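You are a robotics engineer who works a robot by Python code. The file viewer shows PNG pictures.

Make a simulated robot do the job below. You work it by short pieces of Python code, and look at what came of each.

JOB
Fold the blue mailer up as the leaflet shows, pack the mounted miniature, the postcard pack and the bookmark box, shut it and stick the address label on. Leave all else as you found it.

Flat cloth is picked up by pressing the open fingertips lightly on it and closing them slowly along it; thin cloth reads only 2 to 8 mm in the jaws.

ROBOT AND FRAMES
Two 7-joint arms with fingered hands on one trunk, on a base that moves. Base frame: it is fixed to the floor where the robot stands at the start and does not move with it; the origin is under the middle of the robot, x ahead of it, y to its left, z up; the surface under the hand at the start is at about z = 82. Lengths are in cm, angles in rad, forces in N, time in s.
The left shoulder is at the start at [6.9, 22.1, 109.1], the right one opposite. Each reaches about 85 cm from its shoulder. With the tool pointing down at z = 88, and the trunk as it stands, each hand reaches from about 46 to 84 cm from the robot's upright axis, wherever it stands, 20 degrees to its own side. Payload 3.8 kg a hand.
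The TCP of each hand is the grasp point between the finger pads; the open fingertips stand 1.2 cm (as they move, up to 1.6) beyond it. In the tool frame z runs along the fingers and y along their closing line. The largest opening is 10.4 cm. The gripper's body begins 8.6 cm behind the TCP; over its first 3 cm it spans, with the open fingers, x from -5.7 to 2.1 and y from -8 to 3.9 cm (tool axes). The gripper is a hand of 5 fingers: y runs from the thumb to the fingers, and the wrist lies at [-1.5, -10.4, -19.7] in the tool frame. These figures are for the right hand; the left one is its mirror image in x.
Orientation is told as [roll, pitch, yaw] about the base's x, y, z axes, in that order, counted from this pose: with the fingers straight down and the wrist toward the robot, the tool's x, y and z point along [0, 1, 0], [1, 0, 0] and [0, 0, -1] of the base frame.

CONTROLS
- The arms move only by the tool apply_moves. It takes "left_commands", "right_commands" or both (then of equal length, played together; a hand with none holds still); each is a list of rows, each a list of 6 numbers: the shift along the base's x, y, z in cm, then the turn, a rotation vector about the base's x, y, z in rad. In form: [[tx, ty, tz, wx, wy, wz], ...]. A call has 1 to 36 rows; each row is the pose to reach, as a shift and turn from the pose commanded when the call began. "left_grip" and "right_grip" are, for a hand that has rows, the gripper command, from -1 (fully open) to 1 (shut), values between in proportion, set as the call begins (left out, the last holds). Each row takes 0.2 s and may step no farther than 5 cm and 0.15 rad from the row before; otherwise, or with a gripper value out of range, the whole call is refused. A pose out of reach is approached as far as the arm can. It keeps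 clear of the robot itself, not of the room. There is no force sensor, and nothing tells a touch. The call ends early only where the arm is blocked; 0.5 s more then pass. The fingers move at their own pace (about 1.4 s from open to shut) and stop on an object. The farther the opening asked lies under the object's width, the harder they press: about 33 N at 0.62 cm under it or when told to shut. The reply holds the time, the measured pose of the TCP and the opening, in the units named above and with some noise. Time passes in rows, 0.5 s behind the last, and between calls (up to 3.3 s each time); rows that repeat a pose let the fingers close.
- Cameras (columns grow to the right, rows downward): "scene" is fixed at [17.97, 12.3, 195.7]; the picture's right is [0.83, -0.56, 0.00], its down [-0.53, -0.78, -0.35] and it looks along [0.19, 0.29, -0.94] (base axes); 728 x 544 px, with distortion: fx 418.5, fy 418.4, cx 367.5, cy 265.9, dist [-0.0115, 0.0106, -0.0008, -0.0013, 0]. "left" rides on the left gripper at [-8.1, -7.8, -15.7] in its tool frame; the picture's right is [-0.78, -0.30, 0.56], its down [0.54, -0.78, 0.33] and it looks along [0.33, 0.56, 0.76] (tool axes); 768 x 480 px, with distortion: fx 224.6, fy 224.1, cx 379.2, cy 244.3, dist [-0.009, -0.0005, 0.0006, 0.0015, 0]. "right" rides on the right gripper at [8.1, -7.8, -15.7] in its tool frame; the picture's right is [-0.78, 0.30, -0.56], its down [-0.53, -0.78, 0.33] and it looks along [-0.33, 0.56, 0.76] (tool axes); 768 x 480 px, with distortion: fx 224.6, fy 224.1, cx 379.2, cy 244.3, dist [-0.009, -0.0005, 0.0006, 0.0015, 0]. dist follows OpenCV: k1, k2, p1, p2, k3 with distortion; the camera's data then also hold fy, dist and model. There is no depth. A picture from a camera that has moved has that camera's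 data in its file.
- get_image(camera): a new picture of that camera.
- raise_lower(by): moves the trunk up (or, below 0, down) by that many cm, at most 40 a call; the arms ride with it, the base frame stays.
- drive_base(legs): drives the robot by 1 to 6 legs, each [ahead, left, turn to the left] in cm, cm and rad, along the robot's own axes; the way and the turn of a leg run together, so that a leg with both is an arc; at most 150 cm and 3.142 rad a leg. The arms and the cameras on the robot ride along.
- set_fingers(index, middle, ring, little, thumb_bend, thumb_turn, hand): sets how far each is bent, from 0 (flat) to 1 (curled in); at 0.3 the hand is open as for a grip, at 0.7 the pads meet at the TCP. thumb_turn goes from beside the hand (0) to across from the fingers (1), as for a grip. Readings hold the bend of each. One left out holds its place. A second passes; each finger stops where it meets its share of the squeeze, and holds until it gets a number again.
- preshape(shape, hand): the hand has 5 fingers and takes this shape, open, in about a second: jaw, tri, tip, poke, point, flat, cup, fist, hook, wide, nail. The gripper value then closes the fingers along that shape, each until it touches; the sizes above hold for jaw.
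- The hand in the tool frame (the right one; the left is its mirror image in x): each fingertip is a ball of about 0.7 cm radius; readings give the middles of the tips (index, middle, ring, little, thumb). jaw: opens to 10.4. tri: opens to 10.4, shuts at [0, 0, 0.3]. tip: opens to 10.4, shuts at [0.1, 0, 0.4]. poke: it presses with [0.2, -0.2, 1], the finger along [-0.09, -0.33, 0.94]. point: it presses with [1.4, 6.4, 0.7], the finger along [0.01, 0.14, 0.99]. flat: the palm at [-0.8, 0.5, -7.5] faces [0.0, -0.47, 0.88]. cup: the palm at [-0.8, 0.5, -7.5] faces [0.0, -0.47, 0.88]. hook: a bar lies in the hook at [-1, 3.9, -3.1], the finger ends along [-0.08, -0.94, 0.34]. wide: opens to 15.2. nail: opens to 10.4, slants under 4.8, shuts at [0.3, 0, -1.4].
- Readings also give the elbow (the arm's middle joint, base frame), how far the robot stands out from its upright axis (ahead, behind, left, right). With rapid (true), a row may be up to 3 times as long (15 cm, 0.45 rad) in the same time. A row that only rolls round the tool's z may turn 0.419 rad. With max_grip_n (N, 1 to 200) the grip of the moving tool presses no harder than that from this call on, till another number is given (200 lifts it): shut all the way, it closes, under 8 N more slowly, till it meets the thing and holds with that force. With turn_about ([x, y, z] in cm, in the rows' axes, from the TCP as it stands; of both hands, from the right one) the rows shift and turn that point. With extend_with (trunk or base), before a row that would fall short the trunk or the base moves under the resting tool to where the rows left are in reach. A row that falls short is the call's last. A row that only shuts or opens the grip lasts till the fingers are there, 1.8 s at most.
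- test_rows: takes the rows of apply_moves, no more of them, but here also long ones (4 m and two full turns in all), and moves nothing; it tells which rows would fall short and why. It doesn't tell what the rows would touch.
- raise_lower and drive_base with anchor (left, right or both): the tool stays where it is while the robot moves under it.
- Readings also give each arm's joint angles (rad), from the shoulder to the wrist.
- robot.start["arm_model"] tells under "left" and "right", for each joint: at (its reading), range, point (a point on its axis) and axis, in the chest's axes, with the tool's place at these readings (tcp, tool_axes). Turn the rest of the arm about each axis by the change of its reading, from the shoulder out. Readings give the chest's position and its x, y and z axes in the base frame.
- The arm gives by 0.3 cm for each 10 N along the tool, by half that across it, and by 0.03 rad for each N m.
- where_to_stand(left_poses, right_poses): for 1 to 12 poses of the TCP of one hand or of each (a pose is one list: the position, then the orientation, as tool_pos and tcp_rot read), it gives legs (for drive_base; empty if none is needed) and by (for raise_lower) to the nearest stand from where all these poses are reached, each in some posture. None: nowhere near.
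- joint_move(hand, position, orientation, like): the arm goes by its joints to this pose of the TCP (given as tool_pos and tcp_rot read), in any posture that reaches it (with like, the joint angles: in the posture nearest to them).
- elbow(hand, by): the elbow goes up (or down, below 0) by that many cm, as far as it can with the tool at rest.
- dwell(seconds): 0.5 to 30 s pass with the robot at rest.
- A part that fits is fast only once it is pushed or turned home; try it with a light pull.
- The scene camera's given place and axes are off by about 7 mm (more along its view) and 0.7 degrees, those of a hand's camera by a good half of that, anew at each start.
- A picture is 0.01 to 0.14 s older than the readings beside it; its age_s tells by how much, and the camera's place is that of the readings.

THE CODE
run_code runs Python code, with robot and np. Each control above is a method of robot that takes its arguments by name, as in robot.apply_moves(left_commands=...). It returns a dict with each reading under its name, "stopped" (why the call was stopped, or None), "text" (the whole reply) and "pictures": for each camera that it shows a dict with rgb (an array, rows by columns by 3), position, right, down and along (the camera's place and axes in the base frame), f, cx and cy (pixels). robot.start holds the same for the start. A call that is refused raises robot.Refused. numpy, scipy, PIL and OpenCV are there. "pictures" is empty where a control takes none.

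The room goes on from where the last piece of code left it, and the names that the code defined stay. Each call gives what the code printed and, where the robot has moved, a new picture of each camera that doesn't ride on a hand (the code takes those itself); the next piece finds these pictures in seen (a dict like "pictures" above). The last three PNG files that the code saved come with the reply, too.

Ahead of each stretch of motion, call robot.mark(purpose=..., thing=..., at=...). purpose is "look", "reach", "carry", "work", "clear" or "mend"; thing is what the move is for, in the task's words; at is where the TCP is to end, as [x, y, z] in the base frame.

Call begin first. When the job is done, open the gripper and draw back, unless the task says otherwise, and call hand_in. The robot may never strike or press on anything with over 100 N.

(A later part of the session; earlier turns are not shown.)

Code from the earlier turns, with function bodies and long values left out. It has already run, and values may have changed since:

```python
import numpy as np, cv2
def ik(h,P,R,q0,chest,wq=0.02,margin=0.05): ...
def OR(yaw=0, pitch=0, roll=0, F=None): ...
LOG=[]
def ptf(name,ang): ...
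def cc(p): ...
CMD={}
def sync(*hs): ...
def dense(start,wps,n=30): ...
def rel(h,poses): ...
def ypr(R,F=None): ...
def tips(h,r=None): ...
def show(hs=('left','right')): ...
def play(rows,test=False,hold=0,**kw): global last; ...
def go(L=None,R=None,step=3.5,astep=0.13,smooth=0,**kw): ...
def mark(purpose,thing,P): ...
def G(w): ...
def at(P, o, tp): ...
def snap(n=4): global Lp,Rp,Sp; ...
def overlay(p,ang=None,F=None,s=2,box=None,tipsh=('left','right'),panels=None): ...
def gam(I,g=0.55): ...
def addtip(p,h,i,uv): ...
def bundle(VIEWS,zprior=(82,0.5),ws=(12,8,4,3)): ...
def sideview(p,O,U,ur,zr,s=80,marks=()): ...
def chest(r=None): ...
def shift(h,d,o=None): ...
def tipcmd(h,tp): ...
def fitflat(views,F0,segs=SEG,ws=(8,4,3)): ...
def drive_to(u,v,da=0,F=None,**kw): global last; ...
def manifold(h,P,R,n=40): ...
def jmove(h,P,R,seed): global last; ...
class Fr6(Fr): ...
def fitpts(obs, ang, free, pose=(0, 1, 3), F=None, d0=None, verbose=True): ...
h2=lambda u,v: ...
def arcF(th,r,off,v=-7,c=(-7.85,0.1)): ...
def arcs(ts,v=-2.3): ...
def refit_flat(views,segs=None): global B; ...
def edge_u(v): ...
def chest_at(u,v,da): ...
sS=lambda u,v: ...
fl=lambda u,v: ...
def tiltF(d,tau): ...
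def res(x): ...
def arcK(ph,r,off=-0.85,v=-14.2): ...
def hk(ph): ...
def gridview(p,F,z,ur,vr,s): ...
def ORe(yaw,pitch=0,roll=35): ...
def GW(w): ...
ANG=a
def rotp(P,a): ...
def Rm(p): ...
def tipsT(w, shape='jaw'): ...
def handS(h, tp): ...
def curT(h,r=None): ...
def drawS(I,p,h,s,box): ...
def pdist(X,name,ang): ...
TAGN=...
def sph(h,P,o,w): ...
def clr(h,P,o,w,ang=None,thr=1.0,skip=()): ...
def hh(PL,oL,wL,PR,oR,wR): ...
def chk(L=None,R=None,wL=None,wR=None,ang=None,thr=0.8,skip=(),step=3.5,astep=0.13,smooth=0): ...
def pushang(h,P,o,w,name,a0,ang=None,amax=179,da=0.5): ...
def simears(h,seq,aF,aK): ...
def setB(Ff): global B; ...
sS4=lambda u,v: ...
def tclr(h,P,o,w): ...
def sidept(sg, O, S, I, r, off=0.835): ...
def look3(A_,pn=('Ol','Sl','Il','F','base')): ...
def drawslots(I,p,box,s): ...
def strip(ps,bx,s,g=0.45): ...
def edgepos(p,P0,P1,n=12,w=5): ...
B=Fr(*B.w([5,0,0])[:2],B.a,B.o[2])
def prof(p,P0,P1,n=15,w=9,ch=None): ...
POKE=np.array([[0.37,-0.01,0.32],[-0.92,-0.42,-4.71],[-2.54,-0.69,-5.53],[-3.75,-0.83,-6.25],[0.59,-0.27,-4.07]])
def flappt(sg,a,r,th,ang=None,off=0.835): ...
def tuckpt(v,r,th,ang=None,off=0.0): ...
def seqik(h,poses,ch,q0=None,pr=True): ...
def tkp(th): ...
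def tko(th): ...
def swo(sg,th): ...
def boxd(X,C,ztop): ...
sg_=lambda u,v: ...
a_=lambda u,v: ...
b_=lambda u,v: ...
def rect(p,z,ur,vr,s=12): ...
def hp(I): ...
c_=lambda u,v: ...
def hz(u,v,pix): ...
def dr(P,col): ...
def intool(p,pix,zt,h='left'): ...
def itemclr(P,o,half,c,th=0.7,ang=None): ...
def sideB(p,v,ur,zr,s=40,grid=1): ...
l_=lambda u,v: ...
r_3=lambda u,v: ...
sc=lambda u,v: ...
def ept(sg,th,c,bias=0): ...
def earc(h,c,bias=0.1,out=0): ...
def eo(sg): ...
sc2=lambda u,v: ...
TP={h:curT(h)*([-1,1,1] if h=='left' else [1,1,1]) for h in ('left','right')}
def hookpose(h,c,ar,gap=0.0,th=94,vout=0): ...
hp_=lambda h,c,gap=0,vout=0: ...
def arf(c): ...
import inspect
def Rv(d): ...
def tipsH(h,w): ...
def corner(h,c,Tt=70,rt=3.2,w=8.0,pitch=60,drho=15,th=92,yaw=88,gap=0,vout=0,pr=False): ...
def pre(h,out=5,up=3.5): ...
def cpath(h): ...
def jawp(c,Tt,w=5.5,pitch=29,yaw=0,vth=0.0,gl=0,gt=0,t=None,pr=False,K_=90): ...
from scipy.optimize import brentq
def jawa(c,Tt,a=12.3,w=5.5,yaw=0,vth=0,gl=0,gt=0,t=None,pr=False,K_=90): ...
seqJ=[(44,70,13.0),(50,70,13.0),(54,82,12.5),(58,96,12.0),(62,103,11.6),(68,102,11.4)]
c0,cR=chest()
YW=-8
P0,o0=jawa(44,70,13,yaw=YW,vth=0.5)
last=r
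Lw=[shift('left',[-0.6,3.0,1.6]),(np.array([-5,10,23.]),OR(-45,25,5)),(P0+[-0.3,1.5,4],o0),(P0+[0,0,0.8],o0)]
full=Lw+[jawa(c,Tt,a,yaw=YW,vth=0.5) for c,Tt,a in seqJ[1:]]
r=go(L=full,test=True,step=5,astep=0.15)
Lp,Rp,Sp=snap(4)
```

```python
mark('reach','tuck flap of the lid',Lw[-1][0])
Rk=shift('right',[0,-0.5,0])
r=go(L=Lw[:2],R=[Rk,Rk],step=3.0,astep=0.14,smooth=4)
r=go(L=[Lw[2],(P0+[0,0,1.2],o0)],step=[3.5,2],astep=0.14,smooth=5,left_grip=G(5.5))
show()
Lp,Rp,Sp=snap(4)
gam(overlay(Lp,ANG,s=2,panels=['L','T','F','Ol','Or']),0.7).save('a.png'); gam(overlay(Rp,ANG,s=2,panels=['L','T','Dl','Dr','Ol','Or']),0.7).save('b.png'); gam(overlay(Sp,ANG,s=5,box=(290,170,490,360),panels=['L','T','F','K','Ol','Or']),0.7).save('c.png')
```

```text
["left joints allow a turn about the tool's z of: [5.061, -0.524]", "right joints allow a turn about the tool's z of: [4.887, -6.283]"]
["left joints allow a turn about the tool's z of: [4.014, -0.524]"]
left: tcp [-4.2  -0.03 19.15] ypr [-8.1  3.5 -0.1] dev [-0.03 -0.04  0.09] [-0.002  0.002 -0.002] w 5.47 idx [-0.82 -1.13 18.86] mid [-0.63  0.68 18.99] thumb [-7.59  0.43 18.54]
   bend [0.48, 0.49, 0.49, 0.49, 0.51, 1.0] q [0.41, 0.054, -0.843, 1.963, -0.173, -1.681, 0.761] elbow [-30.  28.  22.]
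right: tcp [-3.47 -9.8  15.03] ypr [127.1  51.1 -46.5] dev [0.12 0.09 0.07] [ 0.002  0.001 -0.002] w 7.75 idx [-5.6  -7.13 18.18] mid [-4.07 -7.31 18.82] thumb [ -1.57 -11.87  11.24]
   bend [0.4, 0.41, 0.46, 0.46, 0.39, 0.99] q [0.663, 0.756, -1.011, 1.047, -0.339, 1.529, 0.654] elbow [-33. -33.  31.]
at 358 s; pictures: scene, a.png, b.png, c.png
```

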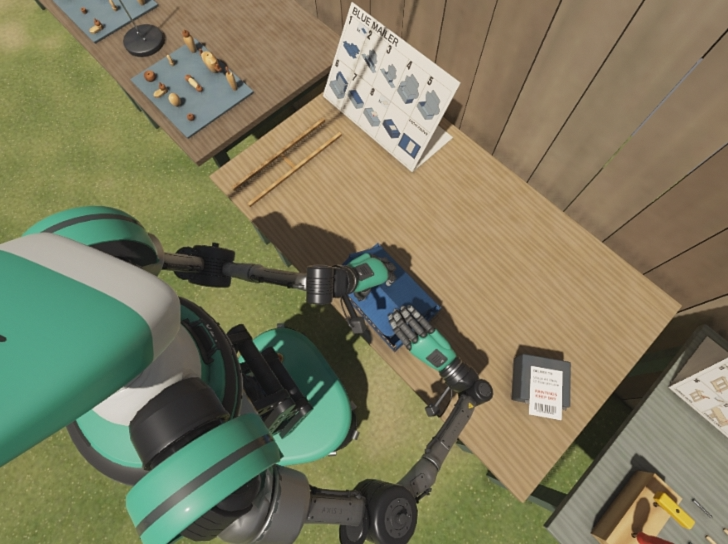

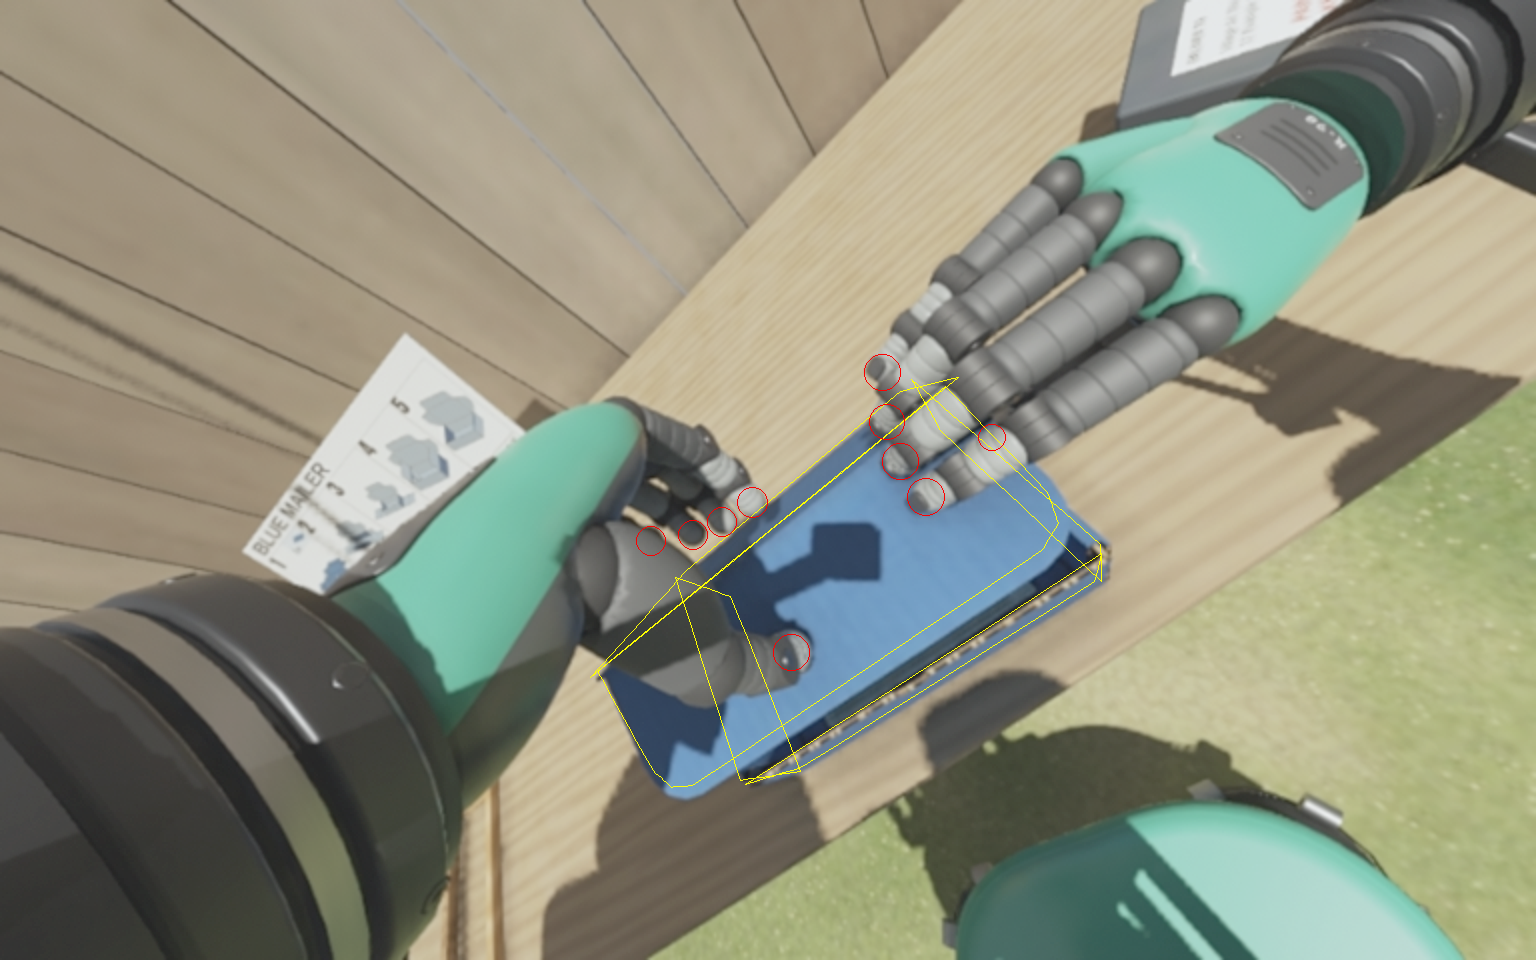

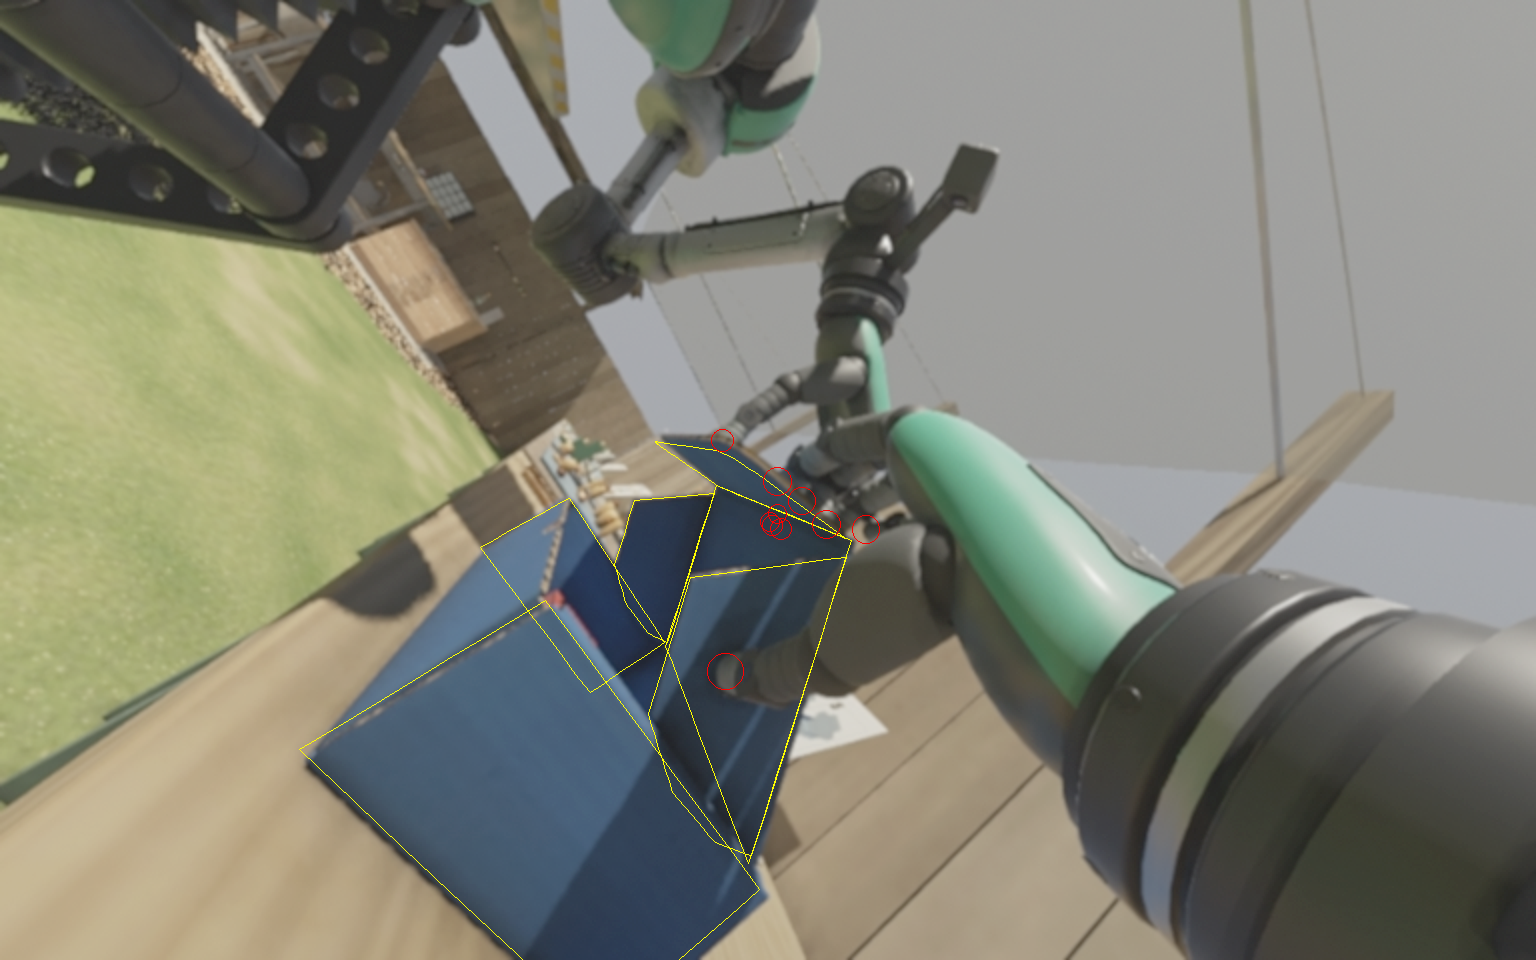

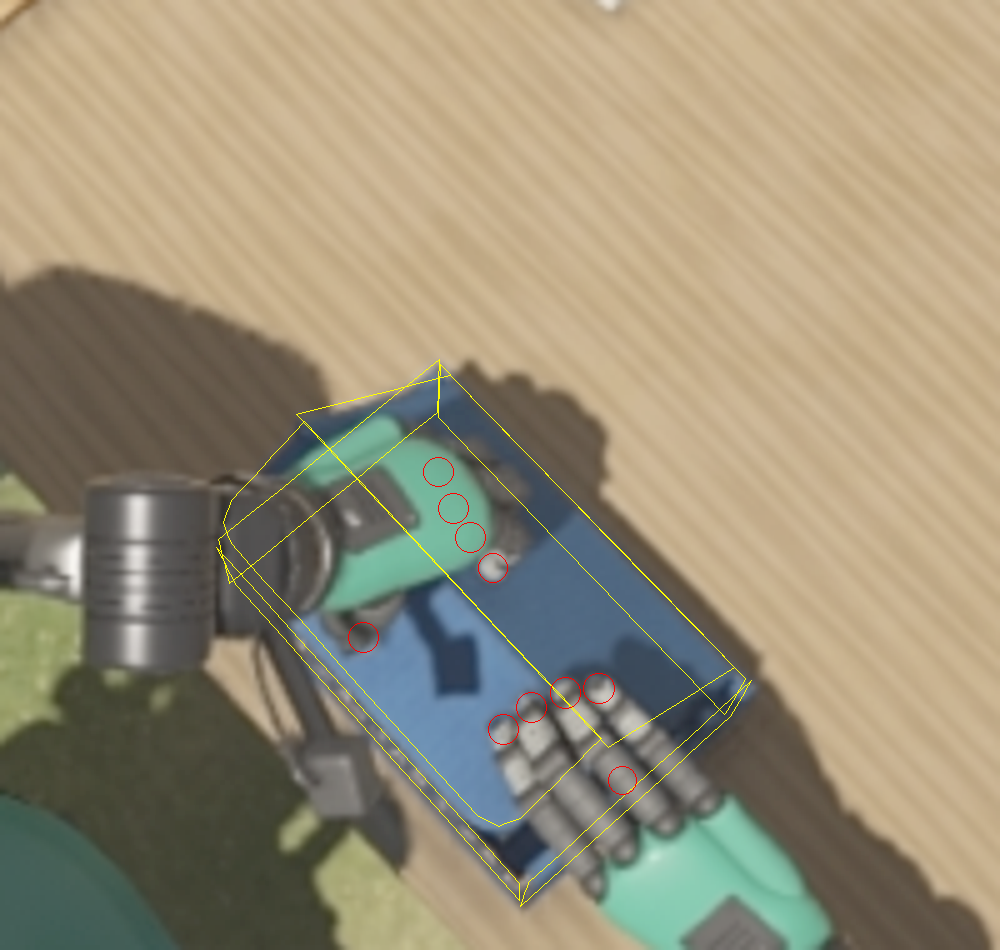

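```python
obs=[(Rp,'base',(-7.75,-12.2),h2(305,765)),(Rp,'Or',(7.9,-19.78),h2(768,898)),(Rp,'Dr',(27.4,-17.6),h2(690,573)),(Rp,'Dl',(27.4,17.6),h2(637,500)),(Rp,'T',(37.3,9.8),h2(662,436)),(Lp,'L',(30.6,11.05),h2(598,677)),(Lp,'T',(37.3,9.8),h2(672,795)),(Lp,'F',(-15.35,-11.88),h2(1106,548)),(Lp,'F',(-15.35,11.88),h2(750,782)),(Rp,'F',(-15.35,11.88),h2(568,499))]
F1,A1=fitpts(obs,ANG,['L','T','Dr','Dl','F'])
setB(F1); ANG.update(A1); print(B.o,B.a)
def stop(gap=0.1,z=6.2,v=0,yaw=87,pitch=14,roll=6,w=10.4):
    o=OR(yaw,pitch,roll); t=tipsH('right',w)@(B.R.T@o).T
    P=np.array([7.885+0.7+gap-min(t[0,0],t[4,0]),v,z-t[0,2]]); return P,o
PS,oS=stop(); print(PS,np.round(PS+tipsH('right',10.4)@(B.R.T@oS).T,2)); print(clr('right',PS,oS,10.4,dict(ANG,L=50),1.5))
Rw=[shift('right',[0,-0.2,0.1]),shift('right',[0,-3.2,2.2]),(np.array([4,-13.5,18.]),OR(100,32,-15)),(np.array([11,-5,13.]),oS),(PS+[1.5,0,1],oS),(PS,oS)]
J=[jawa(45,69,13,yaw=YW,vth=0.5),jawa(49,69,13,yaw=YW,vth=0.5)]+[jawa(51,69,13,yaw=YW,vth=0.5)]*4
chk(L=J,R=Rw,wL=5.5,wR=lambda i: curT('right') if i<5 else 10.4,ang=lambda i: dict(ANG,L=min(51,44+1.5*i),T=69),step=3,astep=0.14,smooth=5,thr=1.0)
```

```text
pose [ 0.24 -0.27  0.    0.08  0.    0.  ] {'L': 43.9, 'T': 64.0, 'Dr': 111.3, 'Dl': 64.6, 'F': 84.8} res [-0.   0.6 -1.7  0.4 -0.4 -0.3  0.   0.1  0.2 -0.3 -0.7 -1.3  0.7  0.5 -0.4  0.4 -0.6 -0.5 -0.3 -1.4]
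[39.208 36.719 82.11 ] 0.12646958639494768
[9.01  0.    5.001] [[ 8.68  5.81  6.2 ]
 [10.37  5.79  5.93]
 [12.1   5.74  6.17]
 [13.75  4.94  7.78]
 [ 8.69 -5.76  3.36]]
['K:thumb -0.14', 'L:thumb -0.14']
 0 L[-4.7  0.  17.3]  ['L:IDXtip -0.66', 'T:THUMBtip -0.54']  R[ -3.8 -11.2  16. ]  ['L:RINGtip 0.79', 'T:RINGtip 0.79']   
 1 L[-5.   0.  16.8]  ['L:IDXtip -0.83', 'T:THUMBtip -0.69']  R[ -3.1 -12.8  17.2]  []   
 2 L[-5.1  0.  16.7]  ['L:IDXtip -0.62', 'T:THUMBtip -0.50']  R[ -1.1 -13.1  17.4]  []   
 3 L[-5.2  0.  16.6]  ['L:IDXtip -0.39', 'T:THUMBtip -0.32']  R[  0.9 -13.2  17.7]  []   
 4 L[-5.3  0.  16.4]  ['L:IDXtip -0.17', 'T:THUMBtip -0.13']  R[  2.9 -13.4  17.9]  []   
 5 L[-5.3  0.  16.4]  ['L:IDXtip 0.00', 'T:THUMBtip 0.00']  R[  4.9 -12.3  17.3]  []   
 6 L[-5.3  0.  16.4]  ['L:IDXtip 0.00', 'T:THUMBtip 0.00']  R[  6.7 -10.3  16.1]  []   
 7 L[-5.3  0.  16.4]  ['L:IDXtip 0.00', 'T:THUMBtip 0.00']  R[ 8.4 -8.2 14.9]  []   
 8 L[-5.3  0.  16.4]  ['L:IDXtip 0.00', 'T:THUMBtip 0.00']  R[10.  -6.1 13.7]  []   
 9 L[-5.3  0.  16.4]  ['L:IDXtip 0.00', 'T:THUMBtip 0.00']  R[10.9 -4.1 11.8] IK1.4 []   
10 L[-5.3  0.  16.4]  ['L:IDXtip 0.00', 'T:THUMBtip 0.00']  R[10.7 -2.4  9.4] IK1.9 []   
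11 L[-5.3  0.  16.4]  ['L:IDXtip 0.00', 'T:THUMBtip 0.00']  R[10.6 -0.7  7. ] IK2.6 []   
12 L[-5.3  0.  16.4]  ['L:IDXtip 0.00', 'T:THUMBtip 0.00']  R[9. 0. 5.] IK2.0 ['K:thumb -0.14', 'L:thumb -0.14']   
left [ 0.33  0.13 -0.93  1.99 -0.3  -1.55  0.86]
right [ 1.08  0.14 -1.28  0.38 -1.01  1.25  1.46]
at 358 s; pictures: none, as the robot has not moved
```

```python
ANG.update(Dl=88,Dr=88,T=66,F=85.5)
def stop1(yaw,pitch,roll,w,gap=0.1,z=6.2,v=0.3):
    o=OR(yaw,pitch,roll); t=tipsH('right',w)@(B.R.T@o).T
    return np.array([7.885+0.7+gap,v,z])-t[0],o
q0=[1.1,0.3,-1.3,0.7,-1.0,1.1,1.5]; out=[]
for yaw in (70,80,90,100):
  for pitch in (10,20,35):
    for roll in (-15,-5,5):
      for w in (5.5,7.75):
        P,o=stop1(yaw,pitch,roll,w); X,r_,tg=sph('right',P,o,w)
        an=dict(ANG,L=50); m=tg!=0.5
        d=np.min([pdist(X,k,an)-r_ for k in ('K','L','Or','Dr')],0)
        q,e,_=ik('right',B.w(P),o,q0,chest())
        j=np.argmin(np.where(m&(tg!=0),d,9))
        out.append((yaw,pitch,roll,w,round(d[j],2),TAGN[tg[j]],round(d[tg==0].min(),2),round((X[:,2]-r_).min(),1),round(e,1),np.round(q,2)))
for o_ in out:
    if o_[4]>0.25 and o_[6]>-0.05 and o_[8]<0.3 and o_[7]>0.6: print(o_)
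```

```text
at 358 s; pictures: none, as the robot has not moved
```

```python
for o_ in out:
    if o_[3]==7.75: print(o_)
print(B.l(chest()[0]), np.round(B.R.T@chest()[1],2))
```

```text
(70, 10, -15, 7.75, np.float64(-1.41), 'thumb', np.float64(-0.2), np.float64(4.1), np.float64(0.0), array([ 1.04,  0.68, -1.51,  1.34, -1.35,  0.44,  2.05]))
(70, 10, -5, 7.75, np.float64(-1.54), 'thumb', np.float64(0.03), np.float64(4.0), np.float64(0.0), array([ 1.03,  0.59, -1.42,  1.16, -1.17,  0.67,  1.92]))
(70, 10, 5, 7.75, np.float64(-1.18), 'thumb', np.float64(0.16), np.float64(3.9), np.float64(0.0), array([ 1.04,  0.47, -1.37,  0.91, -1.05,  0.9 ,  1.85]))
(70, 20, -15, 7.75, np.float64(-1.53), 'thumb', np.float64(-0.26), np.float64(2.6), np.float64(0.0), array([ 0.83,  0.67, -1.26,  1.27, -1.06,  0.46,  1.63]))
(70, 20, -5, 7.75, np.float64(-1.29), 'thumb', np.float64(-0.04), np.float64(2.5), np.float64(0.0), array([ 0.88,  0.58, -1.24,  1.08, -0.97,  0.69,  1.62]))
(70, 20, 5, 7.75, np.float64(-1.52), 'thumb', np.float64(0.12), np.float64(2.4), np.float64(0.0), array([ 0.94,  0.45, -1.23,  0.81, -0.91,  0.94,  1.6 ]))
(70, 35, -15, 7.75, np.float64(-1.45), 'palm', np.float64(-0.61), np.float64(0.4), np.float64(0.0), array([ 0.6 ,  0.54, -0.94,  1.07, -0.73,  0.66,  1.12]))
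(70, 35, -5, 7.75, np.float64(-1.77), 'palm', np.float64(-0.15), np.float64(0.3), np.float64(0.0), array([ 0.73,  0.47, -1.  ,  0.85, -0.71,  0.88,  1.21]))
(70, 35, 5, 7.75, np.float64(-1.75), 'thumb', np.float64(0.03), np.float64(0.2), np.float64(0.0), array([ 0.89,  0.26, -1.05,  0.38, -0.7 ,  1.19,  1.21]))
(80, 10, -15, 7.75, np.float64(-1.37), 'thumb', np.float64(-0.31), np.float64(4.1), np.float64(0.0), array([ 1.  ,  0.6 , -1.37,  1.17, -1.17,  0.66,  1.68]))
(80, 10, -5, 7.75, np.float64(-1.04), 'thumb', np.float64(-0.03), np.float64(4.0), np.float64(0.0), array([ 1.04,  0.48, -1.35,  0.94, -1.08,  0.88,  1.66]))
(80, 10, 5, 7.75, np.float64(-1.09), 'thumb', np.float64(0.13), np.float64(3.9), np.float64(0.0), array([ 1.09,  0.28, -1.33,  0.55, -1.01,  1.14,  1.59]))
(80, 20, -15, 7.75, np.float64(-1.57), 'thumb', np.float64(-0.31), np.float64(2.6), np.float64(0.0), array([ 0.86,  0.57, -1.19,  1.06, -0.97,  0.72,  1.39]))
(80, 20, -5, 7.75, np.float64(-1.28), 'thumb', np.float64(-0.07), np.float64(2.5), np.float64(0.0), array([ 0.94,  0.44, -1.21,  0.81, -0.92,  0.96,  1.42]))
(80, 20, 5, 7.75, np.float64(-1.39), 'thumb', np.float64(0.11), np.float64(2.4), np.float64(0.3), array([ 1.05,  0.19, -1.19,  0.31, -0.91,  1.25,  1.35]))
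(80, 35, -15, 7.75, np.float64(-1.78), 'thumb', np.float64(-0.37), np.float64(0.4), np.float64(0.0), array([ 0.74,  0.43, -0.98,  0.78, -0.71,  0.94,  1.03]))
(80, 35, -5, 7.75, np.float64(-1.71), 'thumb', np.float64(-0.13), np.float64(0.3), np.float64(0.1), array([ 0.94,  0.19, -1.04,  0.23, -0.72,  1.27,  1.02]))
(80, 35, 5, 7.75, np.float64(-1.66), 'thumb', np.float64(0.07), np.float64(0.2), np.float64(3.0), array([ 1.  ,  0.12, -1.08,  0.1 , -0.74,  1.42,  1.12]))
(90, 10, -15, 7.75, np.float64(-0.6), 'thumb', np.float64(-0.39), np.float64(4.1), np.float64(0.0), array([ 1.01,  0.49, -1.31,  0.96, -1.08,  0.88,  1.42]))
(90, 10, -5, 7.75, np.float64(-0.02), 'thumb', np.float64(-0.11), np.float64(4.0), np.float64(0.0), array([ 1.08,  0.31, -1.32,  0.62, -1.03,  1.11,  1.4 ]))
(90, 10, 5, 7.75, np.float64(0.55), 'thumb', np.float64(0.1), np.float64(3.9), np.float64(1.9), array([ 1.16,  0.04, -1.31,  0.1 , -1.02,  1.38,  1.31]))
(90, 20, -15, 7.75, np.float64(-1.35), 'thumb', np.float64(-0.35), np.float64(2.6), np.float64(0.0), array([ 0.93,  0.43, -1.18,  0.78, -0.92,  0.99,  1.19]))
(90, 20, -5, 7.75, np.float64(-0.56), 'thumb', np.float64(-0.1), np.float64(2.5), np.float64(0.3), array([ 1.05,  0.18, -1.19,  0.3 , -0.93,  1.26,  1.16]))
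(90, 20, 5, 7.75, np.float64(0.32), 'thumb', np.float64(0.1), np.float64(2.4), np.float64(3.4), array([ 1.11,  0.08, -1.24,  0.1 , -0.91,  1.44,  1.22]))
(90, 35, -15, 7.75, np.float64(-1.79), 'thumb', np.float64(-0.35), np.float64(0.4), np.float64(1.1), array([ 0.89,  0.29, -1.04,  0.44, -0.72,  1.21,  0.93]))
(90, 35, -5, 7.75, np.float64(-1.1), 'thumb', np.float64(-0.1), np.float64(0.3), np.float64(3.0), array([ 0.99,  0.15, -1.1 ,  0.16, -0.74,  1.4 ,  0.99]))
(90, 35, 5, 7.75, np.float64(0.25), 'thumb', np.float64(0.1), np.float64(0.2), np.float64(6.1), array([ 1.04,  0.11, -1.13,  0.1 , -0.78,  1.54,  1.1 ]))
(100, 10, -15, 7.75, np.float64(0.96), 'thumb', np.float64(-0.46), np.float64(4.1), np.float64(0.0), array([ 1.06,  0.32, -1.28,  0.64, -1.03,  1.11,  1.17]))
(100, 10, -5, 7.75, np.float64(1.49), 'mid', np.float64(-0.19), np.float64(4.0), np.float64(1.5), array([ 1.16,  0.03, -1.29,  0.1 , -1.03,  1.37,  1.1 ]))
(100, 10, 5, 7.75, np.float64(1.72), 'mid', np.float64(0.04), np.float64(3.9), np.float64(4.4), array([ 1.18,  0.02, -1.35,  0.1 , -1.02,  1.48,  1.22]))
(100, 20, -15, 7.75, np.float64(0.32), 'thumb', np.float64(-0.38), np.float64(2.6), np.float64(0.7), array([ 1.04,  0.22, -1.18,  0.37, -0.92,  1.26,  0.98]))
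(100, 20, -5, 7.75, np.float64(1.24), 'thumb', np.float64(-0.12), np.float64(2.5), np.float64(3.3), array([ 1.12,  0.07, -1.23,  0.1 , -0.92,  1.44,  1.02]))
(100, 20, 5, 7.75, np.float64(1.75), 'MIDtip', np.float64(0.07), np.float64(2.4), np.float64(6.1), array([ 1.14,  0.06, -1.28,  0.1 , -0.93,  1.54,  1.15]))
(100, 35, -15, 7.75, np.float64(-0.52), 'thumb', np.float64(-0.31), np.float64(0.4), np.float64(4.2), array([ 0.94,  0.25, -1.07,  0.38, -0.77,  1.37,  0.91]))
(100, 35, -5, 7.75, np.float64(0.86), 'thumb', np.float64(-0.06), np.float64(0.3), np.float64(6.4), array([ 1.04,  0.11, -1.13,  0.1 , -0.8 ,  1.56,  0.95]))
(100, 35, 5, 7.75, np.float64(1.74), 'MIDtip', np.float64(0.12), np.float64(0.2), np.float64(9.0), array([ 1.07,  0.09, -1.18,  0.1 , -0.82,  1.65,  1.08]))
[-48.332   8.737  48.59 ] [[ 1.    0.09  0.02]
 [-0.09  1.   -0.  ]
 [-0.02  0.    1.  ]]
at 358 s; pictures: none, as the robot has not moved
```

```python
print(np.round(np.array(TP['right']),2)); print(type(POKE), np.round(POKE,2))
def stop2(yaw,pitch,roll,w,gap=0.1,z=6.3,v=0.3):
    o=OR(yaw,pitch,roll); t=(tipsH('right',w) if np.isscalar(w) else np.array(w))@(B.R.T@o).T
    return np.array([7.885+0.7+gap,v,z])-t[0],o
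out=[]
for nm,w in (('j0.5',0.5),('j2',2.0),('poke',np.array(POKE))):
 for yaw in (60,70,80,90):
  for pitch in (-5,5,15,25):
    for roll in (-10,0,8):
        P,o=stop2(yaw,pitch,roll,w); X,r_,tg=sph('right',P,o,w)
        an=dict(ANG,L=50); m=tg!=0.5
        d=np.min([pdist(X,k,an)-r_ for k in ('K','L','Or','Dr')],0)
        j=np.argmin(np.where(m&(tg!=0),d,9))
        if d[j]<0.15 or d[tg==0].min()<-0.08: continue
        q,e,_=ik('right',B.w(P),o,q0,chest())
        if e<0.3: print(nm,yaw,pitch,roll,round(d[j],2),TAGN[tg[j]],round(d[tg==0].min(),2),np.round(q,2))
```

```text
[[ 0.3  -0.2   0.16]
 [-0.91 -0.37 -4.74]
 [-2.7   4.46  0.07]
 [-3.66 -0.84 -6.17]
 [ 0.61 -0.24 -4.14]]
<class 'numpy.ndarray'> [[ 0.37 -0.01  0.32]
 [-0.92 -0.42 -4.71]
 [-2.54 -0.69 -5.53]
 [-3.75 -0.83 -6.25]
 [ 0.59 -0.27 -4.07]]
j0.5 80 -5 8 0.28 thumb 0.19 [ 1.2   0.05 -1.43  0.35 -1.21  1.19  1.82]
j0.5 80 5 8 0.21 thumb 0.18 [ 1.16  0.09 -1.38  0.33 -1.06  1.2   1.65]
j0.5 90 -5 0 0.58 thumb -0.05 [ 1.19  0.16 -1.46  0.6  -1.25  1.13  1.72]
j0.5 90 5 0 0.53 thumb -0.05 [ 1.15  0.16 -1.39  0.49 -1.09  1.16  1.53]
j2 90 -5 0 0.62 thumb -0.05 [ 1.19  0.18 -1.46  0.61 -1.25  1.13  1.72]
j2 90 5 0 0.52 thumb -0.05 [ 1.15  0.17 -1.39  0.49 -1.08  1.17  1.52]
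poke 60 -5 -10 1.51 THUMBtip 0.25 [ 0.99  0.41 -1.27  1.23 -2.02  0.85  2.68]
poke 60 -5 0 2.02 THUMBtip 0.31 [ 1.19  0.38 -1.55  1.04 -1.52  0.78  2.54]
poke 60 -5 8 2.35 THUMBtip 0.35 [ 1.21  0.3  -1.58  0.85 -1.26  0.87  2.39]
poke 60 5 -10 1.09 thumb 0.22 [ 0.92  0.5  -1.24  1.3  -1.92  0.66  2.59]
poke 60 5 0 1.66 thumb 0.27 [ 1.17  0.48 -1.59  1.13 -1.31  0.6   2.37]
poke 60 5 8 2.04 thumb 0.32 [ 1.13  0.4  -1.49  0.94 -1.16  0.77  2.23]
poke 60 15 -10 0.3 thumb 0.19 [ 1.13  0.6  -1.65  1.33 -1.42  0.27  2.39]
poke 60 15 0 1.01 thumb 0.24 [ 1.03  0.54 -1.44  1.16 -1.15  0.53  2.1 ]
poke 60 15 8 1.44 thumb 0.28 [ 1.01  0.45 -1.36  0.97 -1.03  0.73  2.  ]
poke 70 -5 -10 1.45 THUMBtip 0.16 [ 1.14  0.42 -1.49  1.16 -1.69  0.76  2.42]
poke 70 -5 0 1.99 THUMBtip 0.22 [ 1.18  0.33 -1.53  0.93 -1.39  0.87  2.25]
poke 70 -5 8 2.35 THUMBtip 0.27 [ 1.19  0.2  -1.5   0.66 -1.24  1.02  2.12]
poke 70 5 -10 1.25 thumb 0.14 [ 1.11  0.5  -1.51  1.2  -1.46  0.59  2.23]
poke 70 5 0 1.79 THUMBtip 0.2 [ 1.13  0.41 -1.49  0.98 -1.2   0.77  2.07]
poke 70 5 8 2.15 THUMBtip 0.24 [ 1.13  0.29 -1.43  0.73 -1.1   0.96  1.97]
poke 70 15 0 1.29 cam 0.17 [ 1.02  0.45 -1.35  0.98 -1.06  0.76  1.84]
poke 70 15 8 1.76 thumb 0.22 [ 1.04  0.33 -1.31  0.73 -0.98  0.96  1.77]
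poke 70 25 8 0.93 cam 0.19 [ 0.97  0.31 -1.18  0.64 -0.85  1.02  1.56]
poke 80 -5 0 1.97 THUMBtip 0.13 [ 1.18  0.25 -1.49  0.79 -1.31  0.99  1.99]
poke 80 -5 8 2.35 THUMBtip 0.18 [ 1.2   0.02 -1.43  0.33 -1.22  1.19  1.82]
poke 80 5 -10 1.29 THUMBtip -0.03 [ 1.1   0.45 -1.46  1.08 -1.27  0.73  1.9 ]
poke 80 5 0 1.85 THUMBtip 0.12 [ 1.13  0.31 -1.43  0.8  -1.14  0.95  1.81]
poke 80 5 8 2.23 THUMBtip 0.17 [ 1.16  0.08 -1.38  0.35 -1.06  1.18  1.68]
poke 80 15 0 1.63 THUMBtip 0.1 [ 1.05  0.33 -1.31  0.75 -1.    0.98  1.61]
poke 80 15 8 2.01 THUMBtip 0.15 [ 1.11  0.09 -1.25  0.28 -0.99  1.23  1.51]
poke 80 25 0 0.52 cam 0.08 [ 0.98  0.29 -1.18  0.62 -0.87  1.07  1.4 ]
at 358 s; pictures: none, as the robot has not moved
```

```python
PS,oS=stop2(90,0,0,2.0,gap=0.15,z=6.2)
J=[jawa(45,67,13,yaw=YW,vth=0.5),jawa(48,68,13,yaw=YW,vth=0.5),jawa(51,69,13,yaw=YW,vth=0.5)]
Rw=[shift('right',[0,-0.05,0]),shift('right',[0,-0.6,0.2]),shift('right',[0,-3.6,2.4])]
chk(L=J,R=Rw,wL=5.5,ang=lambda i: dict(ANG,L=min(51,44+1.5*i),T=68),step=[0.9,0.8,2],astep=0.08,thr=1.0)
C0=dict(CMD); CMD['right']=(B.w(Rw[-1][0]),Rw[-1][1]); CMD['left']=(B.w(J[-1][0]),J[-1][1])
Rw2=[(np.array([4,-13.5,18.]),OR(105,25,-15)),(np.array([10.5,-5,13.]),OR(90,3,-3)),(PS+[1.2,0,1],oS),(PS,oS)]
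chk(R=Rw2,wL=5.5,wR=lambda i: max(2,7.7-1.4*i),ang=dict(ANG,L=51,T=69),step=[3.5,3.5,3,1],astep=0.14,smooth=5,thr=1.0)
CMD.update(C0)
for c,Tt,a in seqJ[1:]: print(hh(*jawa(c,Tt,a,yaw=YW,vth=0.5),5.5,PS,oS,2.0))
r=go(R=Rw[-1:]+Rw2,test=True,step=5,astep=0.15)
```

```text
0 L[-4.4  0.1 18.3]  ['L:IDXtip 0.12', 'T:THUMBtip 0.34']  R[-3.8 -9.6 15. ]  ['L:RINGtip -0.28', 'T:RINGtip -0.28', 'Dr:THUMBtip -0.33']   
 1 L[-4.5  0.  17.6]  ['L:IDXtip -0.08', 'T:THUMBtip -0.01']  R[-3.8 -9.8 15. ]  ['L:RINGtip 0.09', 'T:RINGtip 0.09', 'Dr:THUMBtip -0.14']   
 2 L[-4.9  0.  17.1]  ['L:IDXtip -0.27', 'T:THUMBtip -0.22']  R[ -3.8 -10.4  15.3]  ['L:MIDtip 0.62', 'T:MIDtip 0.53', 'Dr:THUMBtip 0.43']   
 3 L[-5.1  0.  16.7]  ['L:IDXtip -0.25', 'T:THUMBtip -0.25']  R[ -3.8 -11.8  16.3]  []   
 4 L[-5.3  0.  16.4]  ['L:IDXtip -0.23', 'T:THUMBtip -0.27']  R[ -3.8 -13.2  17.4]  []   
left [ 0.44  0.2  -1.02  1.99 -0.22 -1.58  0.97]
right [ 0.72  0.84 -1.07  1.05 -0.27  1.58  0.66]
 0 R[ -2.1 -13.3  17.5]  []   
 1 R[ -0.4 -13.3  17.6]  []   
 2 R[  1.4 -13.4  17.8]  []   
 3 R[  3.1 -13.4  17.9]  []   
 4 R[  4.9 -12.3  17.3]  []   
 5 R[ 6.7 -9.9 15.9]  []   
 6 R[ 8.6 -7.5 14.5]  []   
 7 R[10.2 -5.3 13. ]  []   
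 8 R[10.5 -3.5 10.8]  []   
 9 R[10.5 -1.9  8.3]  []   
10 R[10.1 -1.4  7.2]  ['K:idx 0.80', 'L:idx 0.80']   
11 R[ 9.3 -1.4  6.6]  ['K:idx 0.00', 'L:idx 0.02']   
right [ 1.17  0.18 -1.42  0.55 -1.17  1.15  1.61]
(np.float64(5.5), 'idx', 'cam')
(np.float64(6.1), 'idx', 'cam')
(np.float64(7.0), 'idx', 'cam')
(np.float64(7.8), 'idx', 'cam')
(np.float64(8.8), 'idx', 'cam')
10 rows: every row is in reach
right fingertips at the last pose, as now bent (base frame): [[47.6, 41.0, 88.5], [49.3, 41.1, 88.5], [51.0, 40.7, 88.9], [52.4, 41.1, 90.1], [49.3, 31.9, 88.6]]
at 358 s; pictures: scene
```

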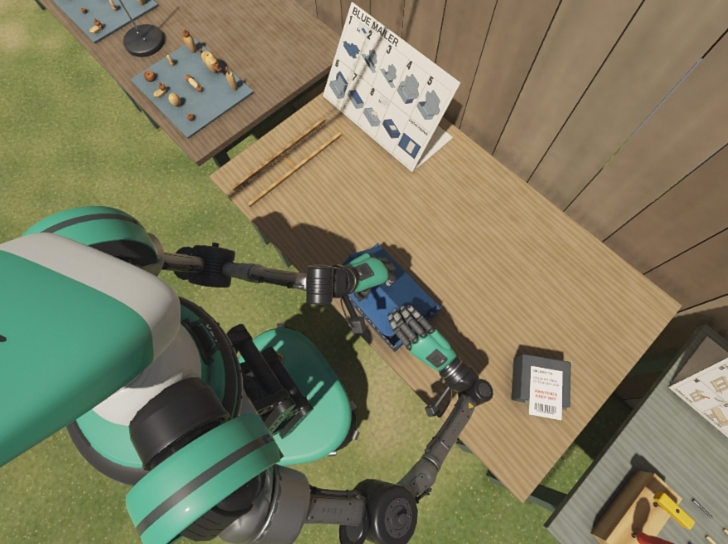

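```python
mark('work','lid of the blue mailer',J[-1][0])
r=go(L=J,R=Rw,step=[0.9,0.8,2],astep=0.08)
show()
ANG.update(L=51,T=69)
Lp,Rp,Sp=snap(4)
gam(overlay(Lp,ANG,s=2,panels=['L','T','F','Ol','Or']),0.7).save('a.png'); gam(overlay(Rp,ANG,s=2,panels=['L','T','Dl','Dr','Ol','Or']),0.7).save('b.png'); gam(overlay(Sp,ANG,s=5,box=(290,170,490,360),panels=['L','T','F','K','Ol','Or']),0.7).save('c.png')
```

```text
["left joints allow a turn about the tool's z of: [4.363, -0.698]", "right joints allow a turn about the tool's z of: [4.887, -6.283]"]
left: tcp [-5.38 -0.02 16.52] ypr [-8.1  9.5 -0.2] dev [-0.04 -0.04  0.15] [-0.002  0.008 -0.002] w 5.47 idx [-2.03 -1.13 16.72] mid [-1.82  0.68 16.71] thumb [-8.95  0.5  15.74]
   bend [0.49, 0.49, 0.49, 0.49, 0.5, 1.0] q [0.328, 0.119, -0.927, 1.99, -0.3, -1.552, 0.846] elbow [-32.  31.  21.]
right: tcp [ -3.77 -13.15  17.5 ] ypr [127.   51.1 -46.4] dev [0.07 0.07 0.14] [ 0.002  0.001 -0.002] w 8.09 idx [ -5.98 -10.4   20.73] mid [ -4.53 -10.45  21.51] thumb [ -1.88 -15.27  13.63]
   bend [0.39, 0.39, 0.4, 0.4, 0.38, 0.99] q [0.682, 0.822, -0.988, 1.052, -0.319, 1.587, 0.695] elbow [-33. -35.  32.]
at 359 s; pictures: scene, a.png, b.png, c.png
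```

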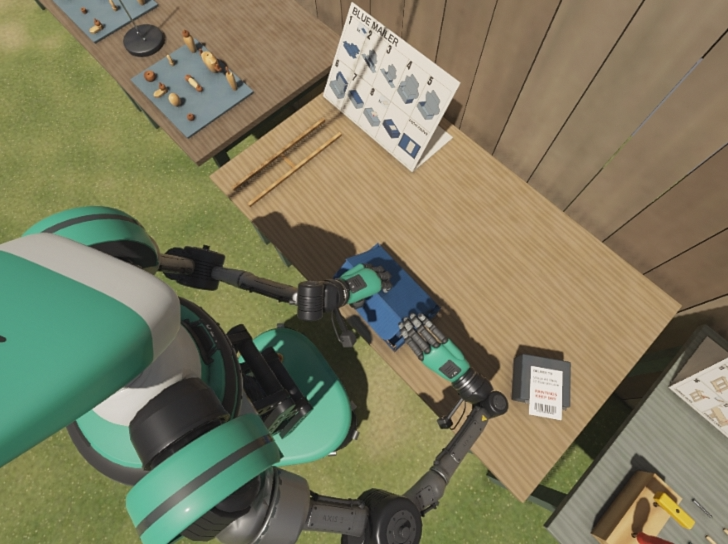

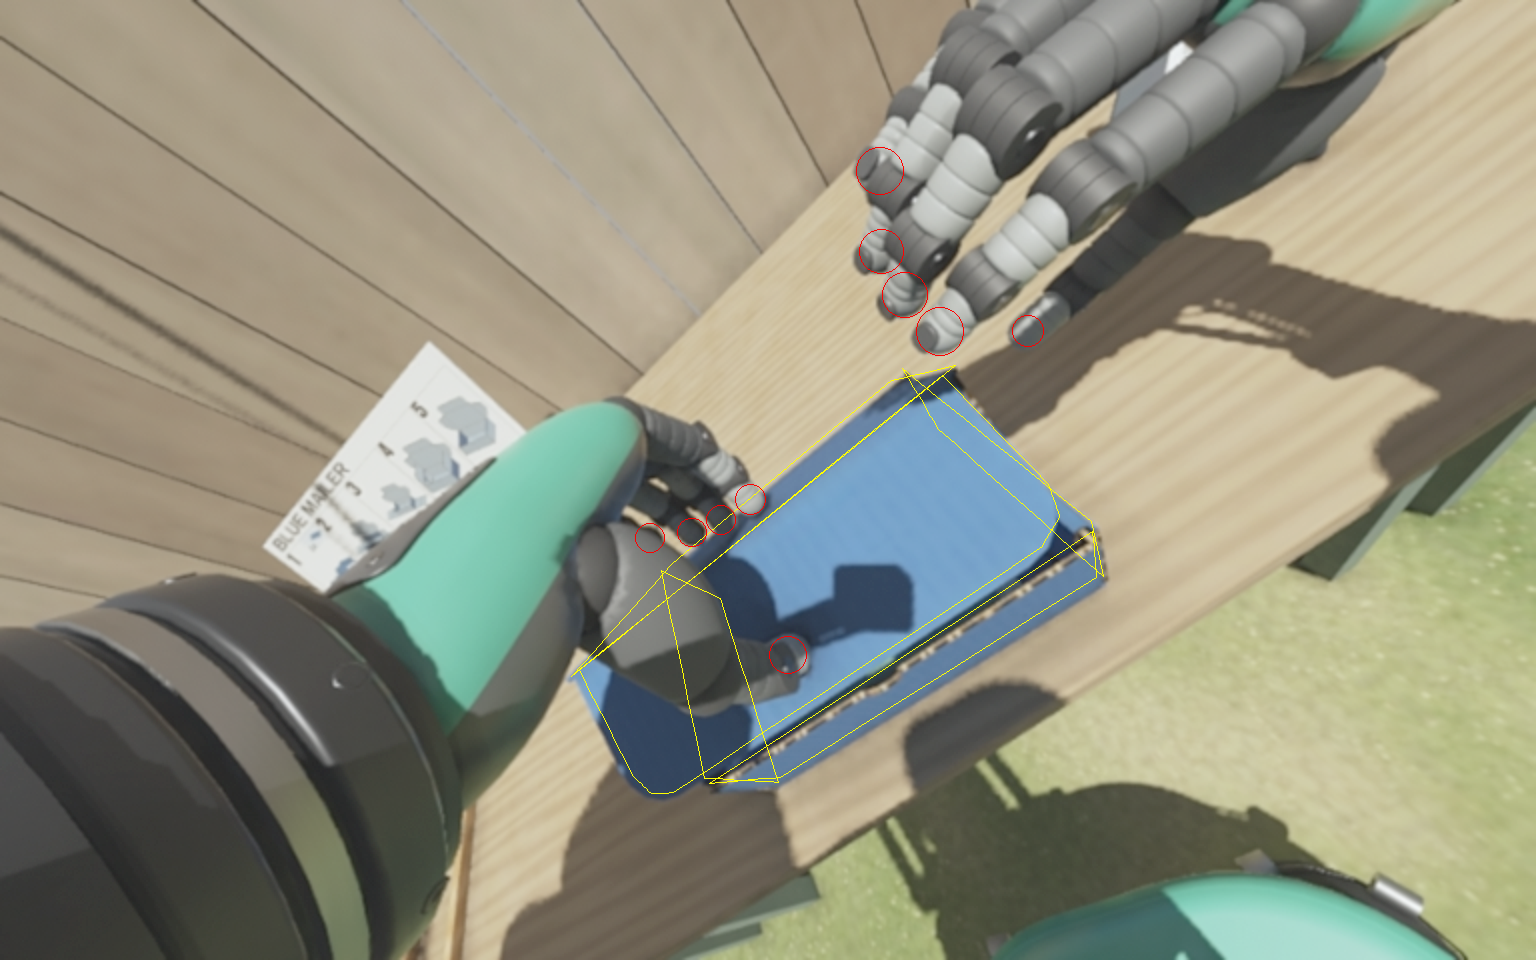

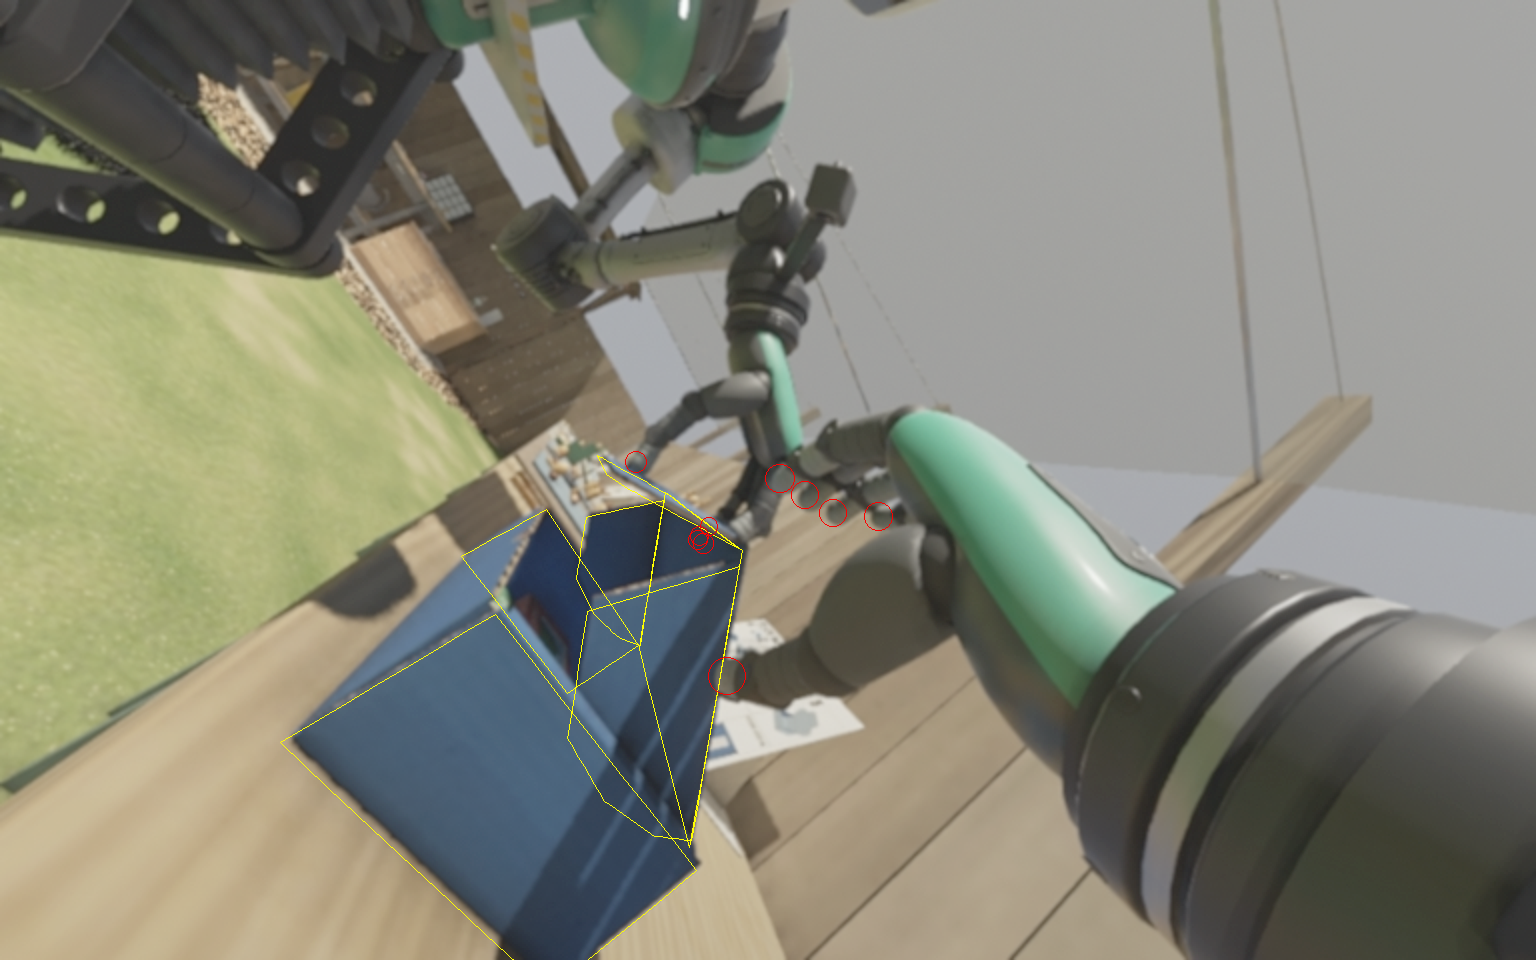

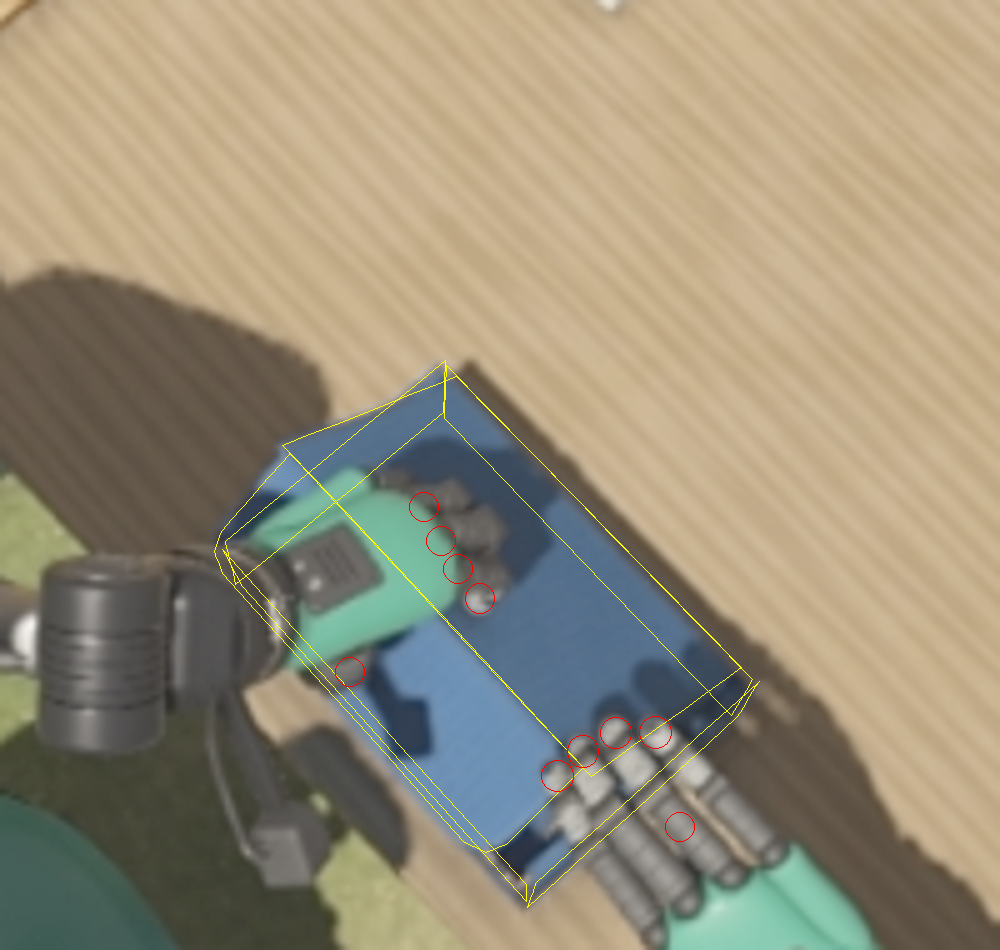

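```python
PS,oS=stop2(90,0,0,2.0,gap=0.1,z=6.2)
Rw2=[(np.array([4,-13.5,18.]),OR(105,25,-15)),(np.array([10.5,-5,13.]),OR(90,3,-3)),(PS+[1.2,0,1],oS),(PS,oS)]
mark('reach','back wall of the blue mailer',PS)
r=go(R=Rw2,step=[3.5,3.5,3,0.8],astep=0.14,smooth=5,right_grip=G(2.0))
show()
Lp,Rp,Sp=snap(4)
gam(overlay(Lp,ANG,s=2,panels=['L','T','F','Ol','Or']),0.7).save('a.png'); gam(overlay(Rp,ANG,s=2,panels=['L','T','K','Ol','Or']),0.7).save('b.png'); gam(overlay(Sp,ANG,s=5,box=(290,170,490,360),panels=['L','T','F','K','Ol','Or']),0.7).save('c.png')
```

```text
["right joints allow a turn about the tool's z of: [0.698, 0.0]"]
left: tcp [-5.39 -0.04 16.54] ypr [-8.1  9.5 -0.2] dev [-0.04 -0.06  0.17] [-0.002  0.008 -0.002] w 5.51 idx [-2.03 -1.14 16.74] mid [-1.83  0.66 16.73] thumb [-8.71  0.42 15.65]
   bend [0.49, 0.49, 0.49, 0.49, 0.51, 1.0] q [0.328, 0.119, -0.927, 1.99, -0.3, -1.552, 0.846] elbow [-32.  31.  21.]
right: tcp [ 9.54 -1.31  6.83] ypr [89.6  0.2 -0.3] dev [0.26 0.09 0.25] [ 0.004 -0.005 -0.006] w 1.93 idx [8.91 0.37 6.45] mid [10.6   0.46  6.41] thumb [ 9.56 -3.04  6.5 ]
   bend [0.62, 0.62, 0.62, 0.62, 0.63, 1.0] q [1.196, 0.192, -1.489, 0.565, -1.096, 1.124, 1.616] elbow [-19. -19.  37.]
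at 362 s; pictures: scene, a.png, b.png, c.png
```

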